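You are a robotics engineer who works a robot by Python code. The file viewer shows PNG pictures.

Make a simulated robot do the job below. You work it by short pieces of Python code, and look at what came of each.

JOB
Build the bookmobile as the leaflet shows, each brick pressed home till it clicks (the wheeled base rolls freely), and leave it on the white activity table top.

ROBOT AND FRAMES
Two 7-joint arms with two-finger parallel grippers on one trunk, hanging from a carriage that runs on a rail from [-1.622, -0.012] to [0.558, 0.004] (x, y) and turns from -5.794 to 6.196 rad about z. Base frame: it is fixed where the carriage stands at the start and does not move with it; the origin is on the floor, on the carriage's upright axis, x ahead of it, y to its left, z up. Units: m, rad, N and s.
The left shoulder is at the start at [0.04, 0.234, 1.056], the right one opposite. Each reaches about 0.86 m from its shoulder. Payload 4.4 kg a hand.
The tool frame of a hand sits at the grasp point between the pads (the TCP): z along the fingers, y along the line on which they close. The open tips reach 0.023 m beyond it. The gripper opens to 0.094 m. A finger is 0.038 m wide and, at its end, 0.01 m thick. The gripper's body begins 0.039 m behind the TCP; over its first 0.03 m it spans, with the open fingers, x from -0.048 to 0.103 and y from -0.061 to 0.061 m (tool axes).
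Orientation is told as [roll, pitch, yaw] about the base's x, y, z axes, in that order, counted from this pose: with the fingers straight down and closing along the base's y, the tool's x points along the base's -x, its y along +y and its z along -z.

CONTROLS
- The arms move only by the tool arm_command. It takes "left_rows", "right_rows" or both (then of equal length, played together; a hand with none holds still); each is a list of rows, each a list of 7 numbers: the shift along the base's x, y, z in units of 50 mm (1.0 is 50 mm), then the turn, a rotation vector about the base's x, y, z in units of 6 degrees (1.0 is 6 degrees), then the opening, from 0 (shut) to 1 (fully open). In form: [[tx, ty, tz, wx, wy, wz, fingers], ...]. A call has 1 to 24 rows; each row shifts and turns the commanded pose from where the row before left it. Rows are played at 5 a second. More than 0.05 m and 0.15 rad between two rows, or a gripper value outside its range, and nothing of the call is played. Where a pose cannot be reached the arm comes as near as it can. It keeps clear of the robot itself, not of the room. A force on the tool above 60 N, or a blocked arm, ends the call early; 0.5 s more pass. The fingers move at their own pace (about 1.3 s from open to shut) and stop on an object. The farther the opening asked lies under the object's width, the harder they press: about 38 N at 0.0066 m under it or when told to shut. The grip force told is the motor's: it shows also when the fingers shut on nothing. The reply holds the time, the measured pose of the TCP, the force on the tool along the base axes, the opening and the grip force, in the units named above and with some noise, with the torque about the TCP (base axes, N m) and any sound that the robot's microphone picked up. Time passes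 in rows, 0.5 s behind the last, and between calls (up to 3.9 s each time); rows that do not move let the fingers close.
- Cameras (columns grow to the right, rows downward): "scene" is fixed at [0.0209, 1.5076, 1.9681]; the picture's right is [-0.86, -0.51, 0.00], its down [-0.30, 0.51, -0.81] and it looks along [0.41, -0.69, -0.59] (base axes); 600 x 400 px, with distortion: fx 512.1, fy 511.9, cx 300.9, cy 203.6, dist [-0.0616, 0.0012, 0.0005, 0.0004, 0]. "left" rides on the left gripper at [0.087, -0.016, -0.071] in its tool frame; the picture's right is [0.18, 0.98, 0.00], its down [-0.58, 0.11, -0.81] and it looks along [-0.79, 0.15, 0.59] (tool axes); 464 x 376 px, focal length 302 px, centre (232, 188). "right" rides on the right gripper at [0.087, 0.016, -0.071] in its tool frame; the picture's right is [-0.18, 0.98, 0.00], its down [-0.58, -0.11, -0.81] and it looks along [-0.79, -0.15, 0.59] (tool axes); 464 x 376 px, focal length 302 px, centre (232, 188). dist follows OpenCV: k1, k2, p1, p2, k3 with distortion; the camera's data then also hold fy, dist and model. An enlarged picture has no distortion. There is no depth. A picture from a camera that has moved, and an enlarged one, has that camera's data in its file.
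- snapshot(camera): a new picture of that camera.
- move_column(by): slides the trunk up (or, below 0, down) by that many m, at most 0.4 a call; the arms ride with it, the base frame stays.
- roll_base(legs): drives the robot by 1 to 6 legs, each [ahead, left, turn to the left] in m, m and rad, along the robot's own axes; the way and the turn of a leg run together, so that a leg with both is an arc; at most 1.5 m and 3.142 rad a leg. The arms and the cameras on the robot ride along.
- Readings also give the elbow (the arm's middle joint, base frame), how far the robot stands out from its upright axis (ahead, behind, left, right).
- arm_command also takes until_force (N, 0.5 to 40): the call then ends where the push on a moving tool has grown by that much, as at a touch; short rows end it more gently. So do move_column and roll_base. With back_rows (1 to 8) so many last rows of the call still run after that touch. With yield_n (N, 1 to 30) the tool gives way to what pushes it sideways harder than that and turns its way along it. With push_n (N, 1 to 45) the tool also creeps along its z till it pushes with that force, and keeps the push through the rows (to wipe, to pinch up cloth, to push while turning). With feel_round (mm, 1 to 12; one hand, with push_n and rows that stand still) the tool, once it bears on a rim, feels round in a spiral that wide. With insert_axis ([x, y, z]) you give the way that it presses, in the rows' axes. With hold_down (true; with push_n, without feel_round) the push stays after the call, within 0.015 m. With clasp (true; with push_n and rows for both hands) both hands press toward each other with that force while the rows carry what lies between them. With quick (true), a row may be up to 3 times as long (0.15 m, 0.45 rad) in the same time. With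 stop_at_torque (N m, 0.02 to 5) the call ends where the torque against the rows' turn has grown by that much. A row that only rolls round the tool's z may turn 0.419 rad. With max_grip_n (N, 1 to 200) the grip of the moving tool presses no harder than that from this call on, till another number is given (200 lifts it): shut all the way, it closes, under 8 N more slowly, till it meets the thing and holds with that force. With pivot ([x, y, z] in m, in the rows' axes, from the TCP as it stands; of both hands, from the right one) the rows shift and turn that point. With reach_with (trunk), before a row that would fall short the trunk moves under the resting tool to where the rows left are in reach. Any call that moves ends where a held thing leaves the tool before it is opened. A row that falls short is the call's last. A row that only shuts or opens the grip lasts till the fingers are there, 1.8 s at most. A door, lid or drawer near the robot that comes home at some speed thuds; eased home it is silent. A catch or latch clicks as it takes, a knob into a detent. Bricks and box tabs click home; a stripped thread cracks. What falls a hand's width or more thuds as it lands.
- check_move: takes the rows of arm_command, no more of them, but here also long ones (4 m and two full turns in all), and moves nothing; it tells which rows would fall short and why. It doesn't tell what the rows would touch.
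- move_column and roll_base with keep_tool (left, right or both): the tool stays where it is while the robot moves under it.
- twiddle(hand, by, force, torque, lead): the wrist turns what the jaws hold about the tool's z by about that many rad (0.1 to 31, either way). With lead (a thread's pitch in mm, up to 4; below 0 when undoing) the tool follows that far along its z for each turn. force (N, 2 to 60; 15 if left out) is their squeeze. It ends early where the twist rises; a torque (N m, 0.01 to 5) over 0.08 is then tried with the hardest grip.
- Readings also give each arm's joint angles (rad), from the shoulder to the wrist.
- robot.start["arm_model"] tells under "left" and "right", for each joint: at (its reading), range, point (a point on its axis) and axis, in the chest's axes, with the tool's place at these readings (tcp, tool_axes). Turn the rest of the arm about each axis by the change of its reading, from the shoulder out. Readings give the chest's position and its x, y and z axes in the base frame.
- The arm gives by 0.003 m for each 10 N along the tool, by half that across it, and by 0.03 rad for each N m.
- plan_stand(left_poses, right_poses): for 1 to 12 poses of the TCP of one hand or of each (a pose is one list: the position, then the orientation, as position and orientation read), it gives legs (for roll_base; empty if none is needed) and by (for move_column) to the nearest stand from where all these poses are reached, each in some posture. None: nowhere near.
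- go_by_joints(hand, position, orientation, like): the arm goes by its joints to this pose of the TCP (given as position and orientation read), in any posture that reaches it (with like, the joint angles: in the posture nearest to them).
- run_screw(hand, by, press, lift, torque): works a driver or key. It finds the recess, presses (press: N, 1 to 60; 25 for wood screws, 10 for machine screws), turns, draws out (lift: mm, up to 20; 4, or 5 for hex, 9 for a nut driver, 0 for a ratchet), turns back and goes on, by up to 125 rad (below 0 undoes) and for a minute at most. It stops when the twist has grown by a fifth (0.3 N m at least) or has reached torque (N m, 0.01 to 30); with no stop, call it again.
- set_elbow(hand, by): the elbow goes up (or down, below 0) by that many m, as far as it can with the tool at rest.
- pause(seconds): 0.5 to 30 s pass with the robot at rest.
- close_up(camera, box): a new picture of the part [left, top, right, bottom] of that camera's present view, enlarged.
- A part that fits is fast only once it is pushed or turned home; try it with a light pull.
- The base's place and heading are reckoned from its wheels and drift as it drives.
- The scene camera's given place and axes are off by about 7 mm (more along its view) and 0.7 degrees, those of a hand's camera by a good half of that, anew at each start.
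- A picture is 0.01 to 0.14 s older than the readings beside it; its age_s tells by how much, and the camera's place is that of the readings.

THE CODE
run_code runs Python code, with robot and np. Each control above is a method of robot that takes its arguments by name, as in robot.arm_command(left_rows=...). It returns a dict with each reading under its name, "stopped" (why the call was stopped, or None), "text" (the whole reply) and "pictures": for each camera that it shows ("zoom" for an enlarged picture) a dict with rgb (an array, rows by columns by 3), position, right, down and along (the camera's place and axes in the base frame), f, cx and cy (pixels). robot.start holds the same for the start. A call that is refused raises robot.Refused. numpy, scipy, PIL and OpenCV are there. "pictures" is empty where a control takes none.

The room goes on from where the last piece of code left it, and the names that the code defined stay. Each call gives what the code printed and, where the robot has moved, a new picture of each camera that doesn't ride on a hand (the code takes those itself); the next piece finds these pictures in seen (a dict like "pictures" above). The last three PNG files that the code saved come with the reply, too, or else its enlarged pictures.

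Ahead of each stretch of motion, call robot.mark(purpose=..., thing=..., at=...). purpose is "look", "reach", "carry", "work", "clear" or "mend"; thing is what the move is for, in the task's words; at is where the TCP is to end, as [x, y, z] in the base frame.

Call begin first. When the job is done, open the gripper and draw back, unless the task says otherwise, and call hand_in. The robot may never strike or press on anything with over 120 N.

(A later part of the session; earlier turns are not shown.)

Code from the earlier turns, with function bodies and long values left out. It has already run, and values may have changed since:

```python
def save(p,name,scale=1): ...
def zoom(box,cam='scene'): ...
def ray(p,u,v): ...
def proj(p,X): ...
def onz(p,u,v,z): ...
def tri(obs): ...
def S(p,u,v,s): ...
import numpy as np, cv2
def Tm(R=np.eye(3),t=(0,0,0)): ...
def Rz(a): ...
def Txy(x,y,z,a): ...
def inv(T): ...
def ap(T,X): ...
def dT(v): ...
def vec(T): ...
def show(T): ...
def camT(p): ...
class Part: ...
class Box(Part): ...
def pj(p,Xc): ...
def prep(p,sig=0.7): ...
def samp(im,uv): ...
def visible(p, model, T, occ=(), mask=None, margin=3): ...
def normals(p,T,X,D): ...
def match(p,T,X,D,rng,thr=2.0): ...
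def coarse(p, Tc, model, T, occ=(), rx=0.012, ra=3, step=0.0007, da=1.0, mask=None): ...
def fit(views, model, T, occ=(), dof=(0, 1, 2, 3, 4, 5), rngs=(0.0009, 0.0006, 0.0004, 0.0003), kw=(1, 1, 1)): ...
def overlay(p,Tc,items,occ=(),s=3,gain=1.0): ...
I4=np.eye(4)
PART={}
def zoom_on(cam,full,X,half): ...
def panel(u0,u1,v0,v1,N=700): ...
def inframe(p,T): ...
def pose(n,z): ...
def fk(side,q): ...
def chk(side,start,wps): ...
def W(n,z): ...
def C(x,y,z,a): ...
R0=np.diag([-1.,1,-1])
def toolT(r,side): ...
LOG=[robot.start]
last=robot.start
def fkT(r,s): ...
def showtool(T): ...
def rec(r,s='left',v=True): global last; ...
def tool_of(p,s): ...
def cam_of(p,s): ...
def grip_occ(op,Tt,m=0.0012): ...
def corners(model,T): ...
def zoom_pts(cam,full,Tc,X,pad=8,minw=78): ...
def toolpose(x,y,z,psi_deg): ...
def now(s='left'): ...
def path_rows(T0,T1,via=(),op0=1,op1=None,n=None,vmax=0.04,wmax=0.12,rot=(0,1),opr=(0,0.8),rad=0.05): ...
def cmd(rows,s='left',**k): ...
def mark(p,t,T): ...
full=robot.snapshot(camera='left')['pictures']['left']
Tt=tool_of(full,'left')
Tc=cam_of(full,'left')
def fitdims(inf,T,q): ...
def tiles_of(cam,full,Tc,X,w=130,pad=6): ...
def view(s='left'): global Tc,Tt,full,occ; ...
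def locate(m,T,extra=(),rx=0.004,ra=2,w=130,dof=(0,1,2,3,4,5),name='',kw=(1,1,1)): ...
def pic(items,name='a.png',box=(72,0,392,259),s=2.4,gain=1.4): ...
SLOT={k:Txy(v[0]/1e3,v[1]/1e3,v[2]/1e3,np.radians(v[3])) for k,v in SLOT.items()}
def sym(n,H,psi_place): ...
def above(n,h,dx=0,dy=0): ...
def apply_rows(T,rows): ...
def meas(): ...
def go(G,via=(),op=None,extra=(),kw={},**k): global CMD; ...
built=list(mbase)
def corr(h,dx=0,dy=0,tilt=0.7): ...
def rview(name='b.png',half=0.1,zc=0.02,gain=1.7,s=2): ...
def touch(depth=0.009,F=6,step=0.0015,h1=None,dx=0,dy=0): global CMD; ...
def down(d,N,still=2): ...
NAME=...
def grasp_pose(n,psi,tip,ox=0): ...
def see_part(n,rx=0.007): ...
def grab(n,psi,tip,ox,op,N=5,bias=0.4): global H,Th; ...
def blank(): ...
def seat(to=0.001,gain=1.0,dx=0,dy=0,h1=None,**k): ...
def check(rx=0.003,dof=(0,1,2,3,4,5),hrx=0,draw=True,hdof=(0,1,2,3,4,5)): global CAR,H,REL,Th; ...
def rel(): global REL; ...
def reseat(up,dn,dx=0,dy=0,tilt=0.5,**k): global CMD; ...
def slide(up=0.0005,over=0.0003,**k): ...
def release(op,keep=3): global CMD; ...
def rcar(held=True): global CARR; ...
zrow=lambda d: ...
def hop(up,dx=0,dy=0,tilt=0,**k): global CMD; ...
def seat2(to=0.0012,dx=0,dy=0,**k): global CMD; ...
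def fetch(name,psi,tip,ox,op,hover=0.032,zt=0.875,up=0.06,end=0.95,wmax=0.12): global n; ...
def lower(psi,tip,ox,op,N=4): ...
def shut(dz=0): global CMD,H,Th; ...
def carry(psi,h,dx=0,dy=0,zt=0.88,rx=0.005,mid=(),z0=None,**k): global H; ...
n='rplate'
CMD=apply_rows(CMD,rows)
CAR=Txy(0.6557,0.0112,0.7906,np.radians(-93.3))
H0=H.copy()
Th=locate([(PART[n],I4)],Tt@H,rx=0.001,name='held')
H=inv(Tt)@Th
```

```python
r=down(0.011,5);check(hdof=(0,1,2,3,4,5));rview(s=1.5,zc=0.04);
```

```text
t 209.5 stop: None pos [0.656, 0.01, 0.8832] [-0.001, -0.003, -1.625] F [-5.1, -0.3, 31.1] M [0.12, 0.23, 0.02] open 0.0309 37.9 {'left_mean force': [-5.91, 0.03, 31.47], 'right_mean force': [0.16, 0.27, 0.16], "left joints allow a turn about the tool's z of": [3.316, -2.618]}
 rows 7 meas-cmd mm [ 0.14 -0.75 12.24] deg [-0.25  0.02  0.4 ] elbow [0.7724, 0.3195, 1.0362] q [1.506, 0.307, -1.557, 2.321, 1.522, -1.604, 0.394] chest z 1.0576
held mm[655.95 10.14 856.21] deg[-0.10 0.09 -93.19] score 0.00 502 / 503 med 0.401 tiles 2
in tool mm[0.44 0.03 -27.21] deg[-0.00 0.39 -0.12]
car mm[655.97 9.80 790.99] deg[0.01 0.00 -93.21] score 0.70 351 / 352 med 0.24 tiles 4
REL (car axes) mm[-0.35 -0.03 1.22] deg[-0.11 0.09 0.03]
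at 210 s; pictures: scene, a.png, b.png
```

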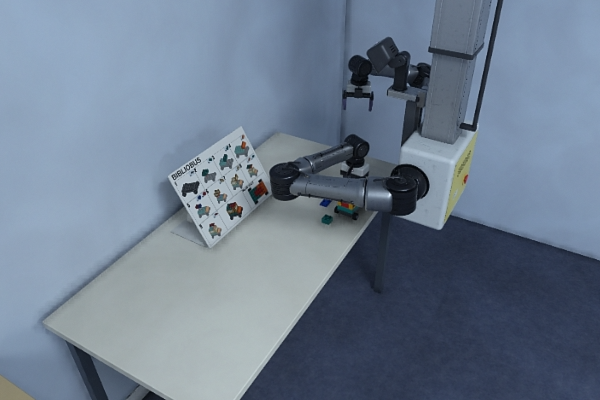

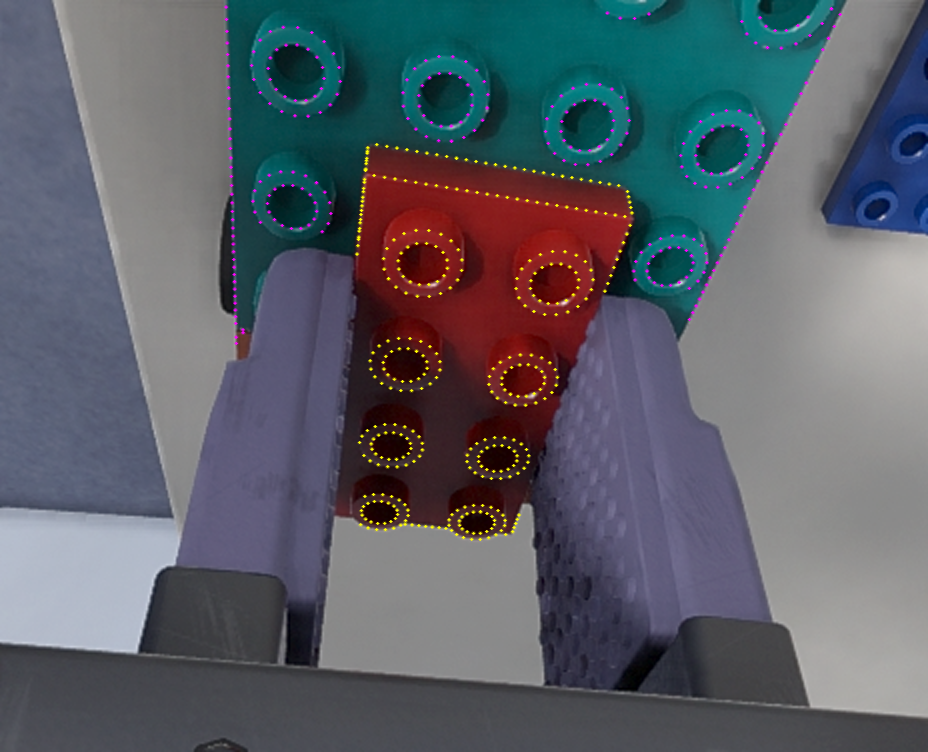

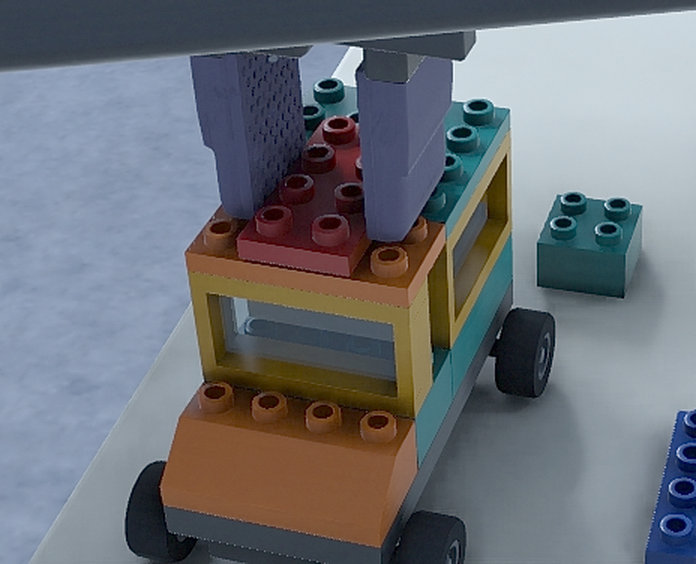

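```python
d=(31.5-3)*0.00031
mark('work',NAME[n],Tm(t=(0,0,0.0064))@meas())
rows=[zrow(d/2)]*2+[[0,0,0,0,0,0,0.40]]+[[0,0,0.0065/0.05,0,0,0,0.40]]*2
cmd(rows);CMD=apply_rows(CMD,rows)
view();m=[(PART[n],I4)];Th=locate(m,Th,[(q,CAR@t) for q,t in built],rx=0.003,name='plate');CAR=locate(built,CAR,[(PART[n],Th)],rx=0.003,ra=1,name='car');rel()
h=Tm(R0)@inv(Tt)@Th;print('in tool',show(h),'tips over studs',(-h[2,3]-0.0105-0.0243)*1e3);blank()
```

```text
t 211.4 stop: None pos [0.6555, 0.0108, 0.8925] [-0.001, -0.003, -1.625] F [-0.5, 0.4, -0.1] M [0.01, 0.0, 0.0] open 0.0377 0.0 {"left joints allow a turn about the tool's z of": [3.316, -2.618]}
plate mm[654.19 10.54 856.29] deg[-0.14 0.61 -93.33] score 0.60 707 / 716 med 0.328 tiles 2
car mm[654.40 10.14 790.65] deg[0.08 0.25 -93.29] score 0.65 393 / 393 med 0.248 tiles 4
REL (car axes) mm[-0.67 -0.15 1.63] deg[-0.22 0.36 -0.04]
in tool mm[0.59 0.17 -37.39] deg[-0.05 0.67 -0.13] tips over studs 2.5852521457305175
at 211 s; pictures: scene, a.png
```

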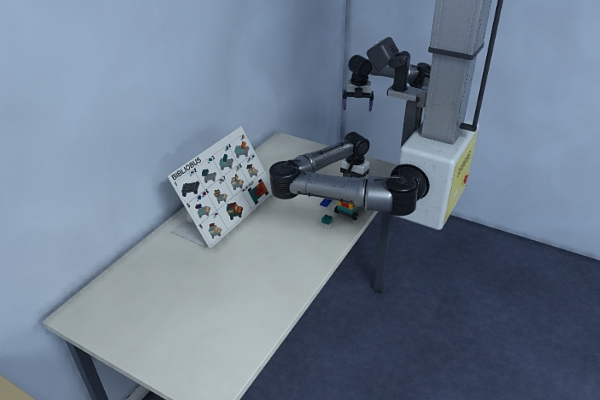

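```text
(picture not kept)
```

```python
op=0.08
rows=[[0,0,0,0,0,0,op]]+[[0,0,-d/0.05,0,0,0,op] for d in(0.002,0.0022,0.0024,0.0024,0.0024,0.002)]+[[0,0,0,0,0,0,op]]*2
cmd(rows);CMD=apply_rows(CMD,rows)
view();pic([],s=1.6);rview(s=1.5,zc=0.04);
```

```text
t 213.9 stop: None pos [0.6573, 0.0095, 0.8891] [0.001, -0.005, -1.625] F [-3.2, -0.5, 27.9] M [0.14, 0.12, 0.05] open 0.0075 0.1 {'left_mean force': [-2.72, 0.25, 28.29], 'right_mean force': [0.16, -0.05, -0.11], "left joints allow a turn about the tool's z of": [3.316, -2.618], 'heard': 'click'}
at 214 s; pictures: scene, a.png, b.png
```

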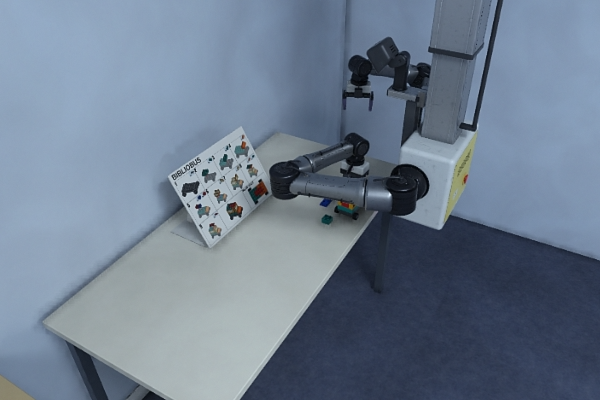

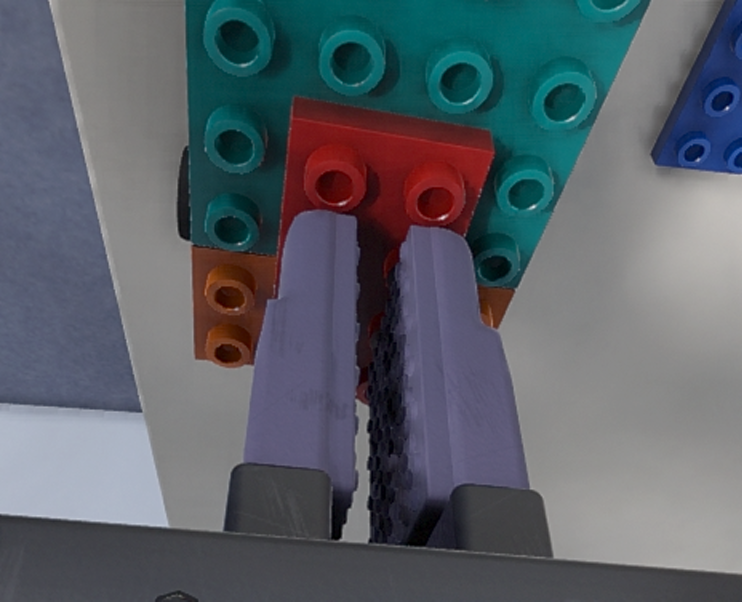

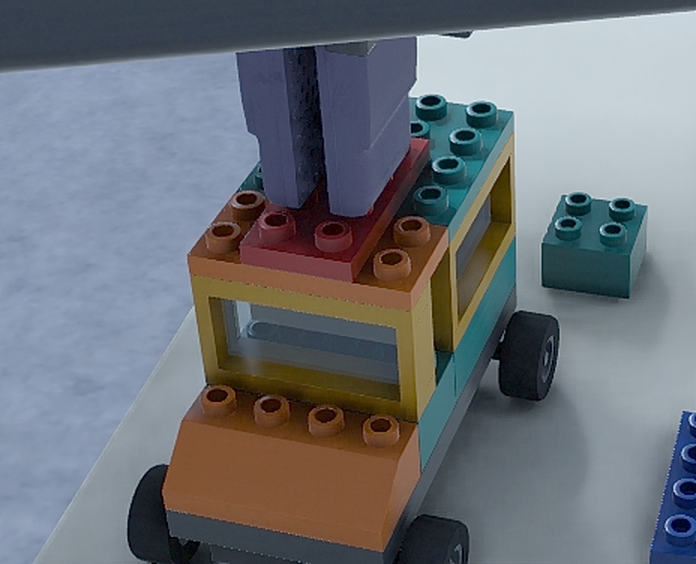

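```python
built.append((PART[n],SLOT[n]))
G=toolpose(0.73,0.21,0.98,-105);mark('clear','bookmobile',G)
rows=[[0,0,d/0.05,0,0,0,0.08] for d in(0.004,0.004,0.004,0.005)];C1=apply_rows(CMD,rows)
rows+=path_rows(C1,G,[C1[:3,3]+[0,0,0.05]],0.08,1.0,opr=(0.05,0.9),rot=(0.1,1),vmax=0.035)
t=robot.check_move(left_rows=rows)['text'];print(t,len(rows));assert 'every row is in reach' in t
cmd(rows);CMD=apply_rows(CMD,rows)
view();rcar(False)
p=zoom_pts('left',full,Tc,corners(built,CAR),pad=20);save(np.clip(255*(p['rgb'][::-1,::-1]/255.)**(1/1.4),0,255).astype(np.uint8),'a.png',2)
rview(s=2,zc=0.03,half=0.11);
save(zoom([325,178,385,224]),'c.png',1.6)
```

```text
every row is in reach 14
t 217.2 stop: None pos [0.7314, 0.2108, 0.9804] [0.005, -0.005, -1.832] F [0.0, -0.1, -1.4] M [0.02, 0.02, 0.0] open 0.0942 0.0 {"left joints allow a turn about the tool's z of": [2.618, -3.491]}
car by right cam mm[650.53 7.56 792.03] deg[-0.27 -0.05 -92.75] 0.73 0.247
at 217 s; pictures: scene, a.png, b.png, c.png
```

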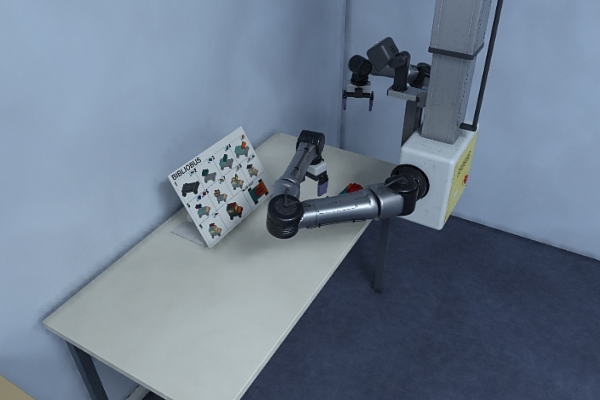

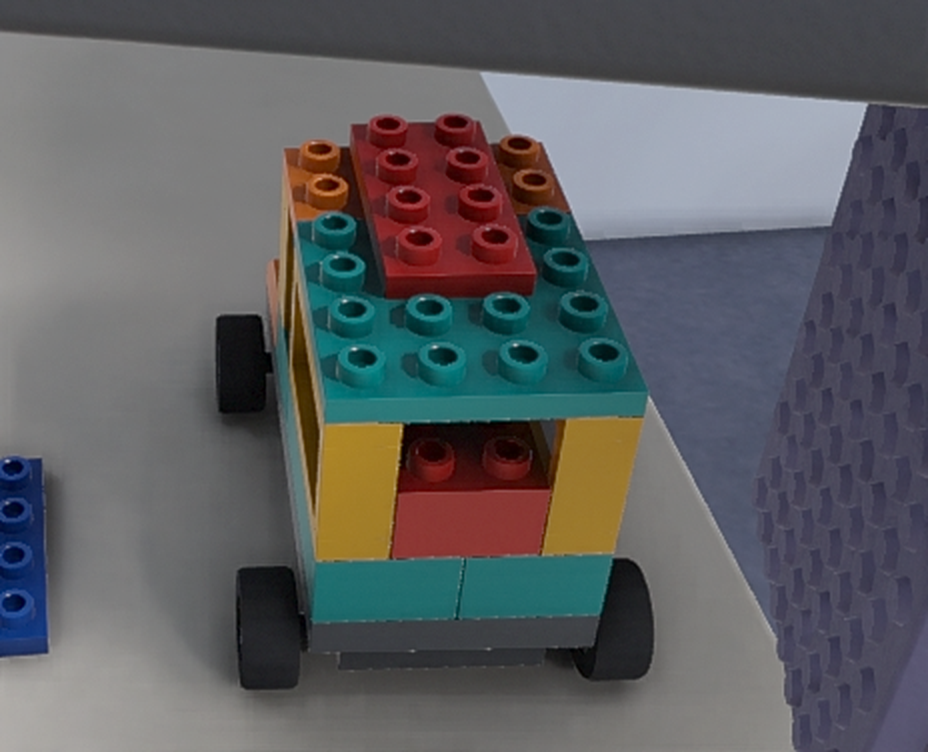

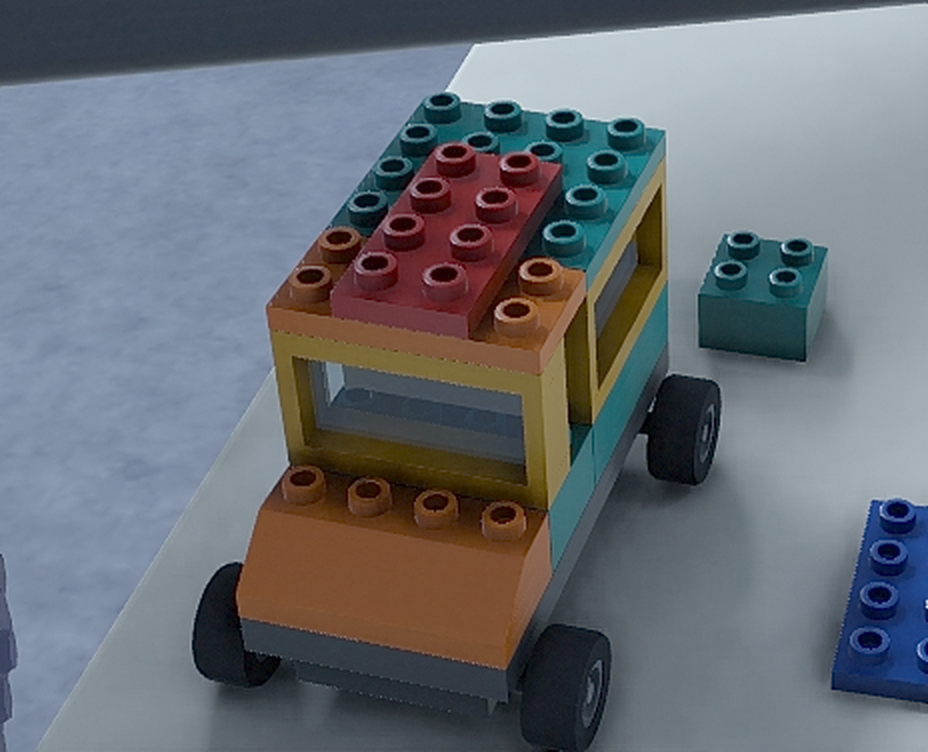

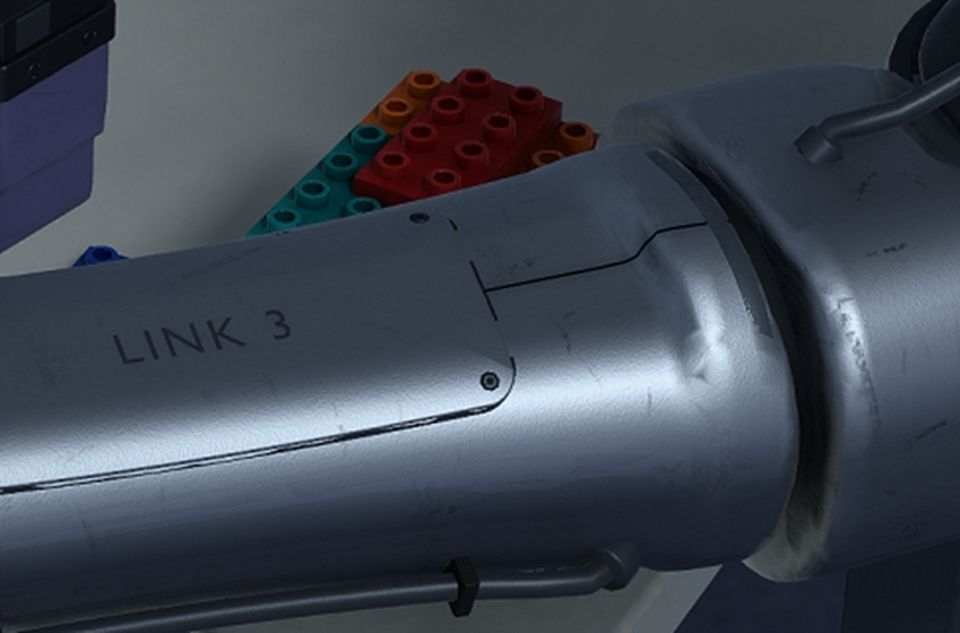

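```python
print([(r['clock'],r['heard']) for r in LOG if 'heard' in r]);print(max(np.linalg.norm(r['left_contact_force']) for r in LOG))
rec(robot.pause(seconds=1.0));rcar(False);blank()
```

```text
[(19.6, 'click'), (37.0, 'click'), (53.9, 'click'), (70.4, 'click'), (87.8, 'click'), (101.8, 'click'), (116.2, 'click'), (140.0, 'click'), (156.2, 'click'), (177.1, 'click'), (191.5, 'click'), (213.9, 'click')]
32.90106381258819
t 218.2 stop: None pos [0.7312, 0.211, 0.9804] [0.004, -0.004, -1.828] F [-0.1, 0.1, 0.1] M [-0.03, 0.01, 0.01] open 0.0942 0.2 {'left_mean force': [-0.32, 0.23, 0.12], 'right_mean force': [0.21, -0.15, -0.19]}
car by right cam mm[650.56 7.69 792.03] deg[-0.27 -0.05 -92.75] 0.69 0.239
at 218 s; pictures: scene, a.png
```

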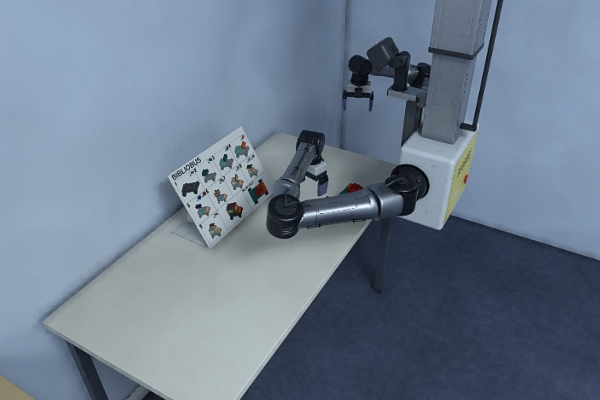

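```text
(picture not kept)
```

Request:
hand_in()

```text
Handed in.
```

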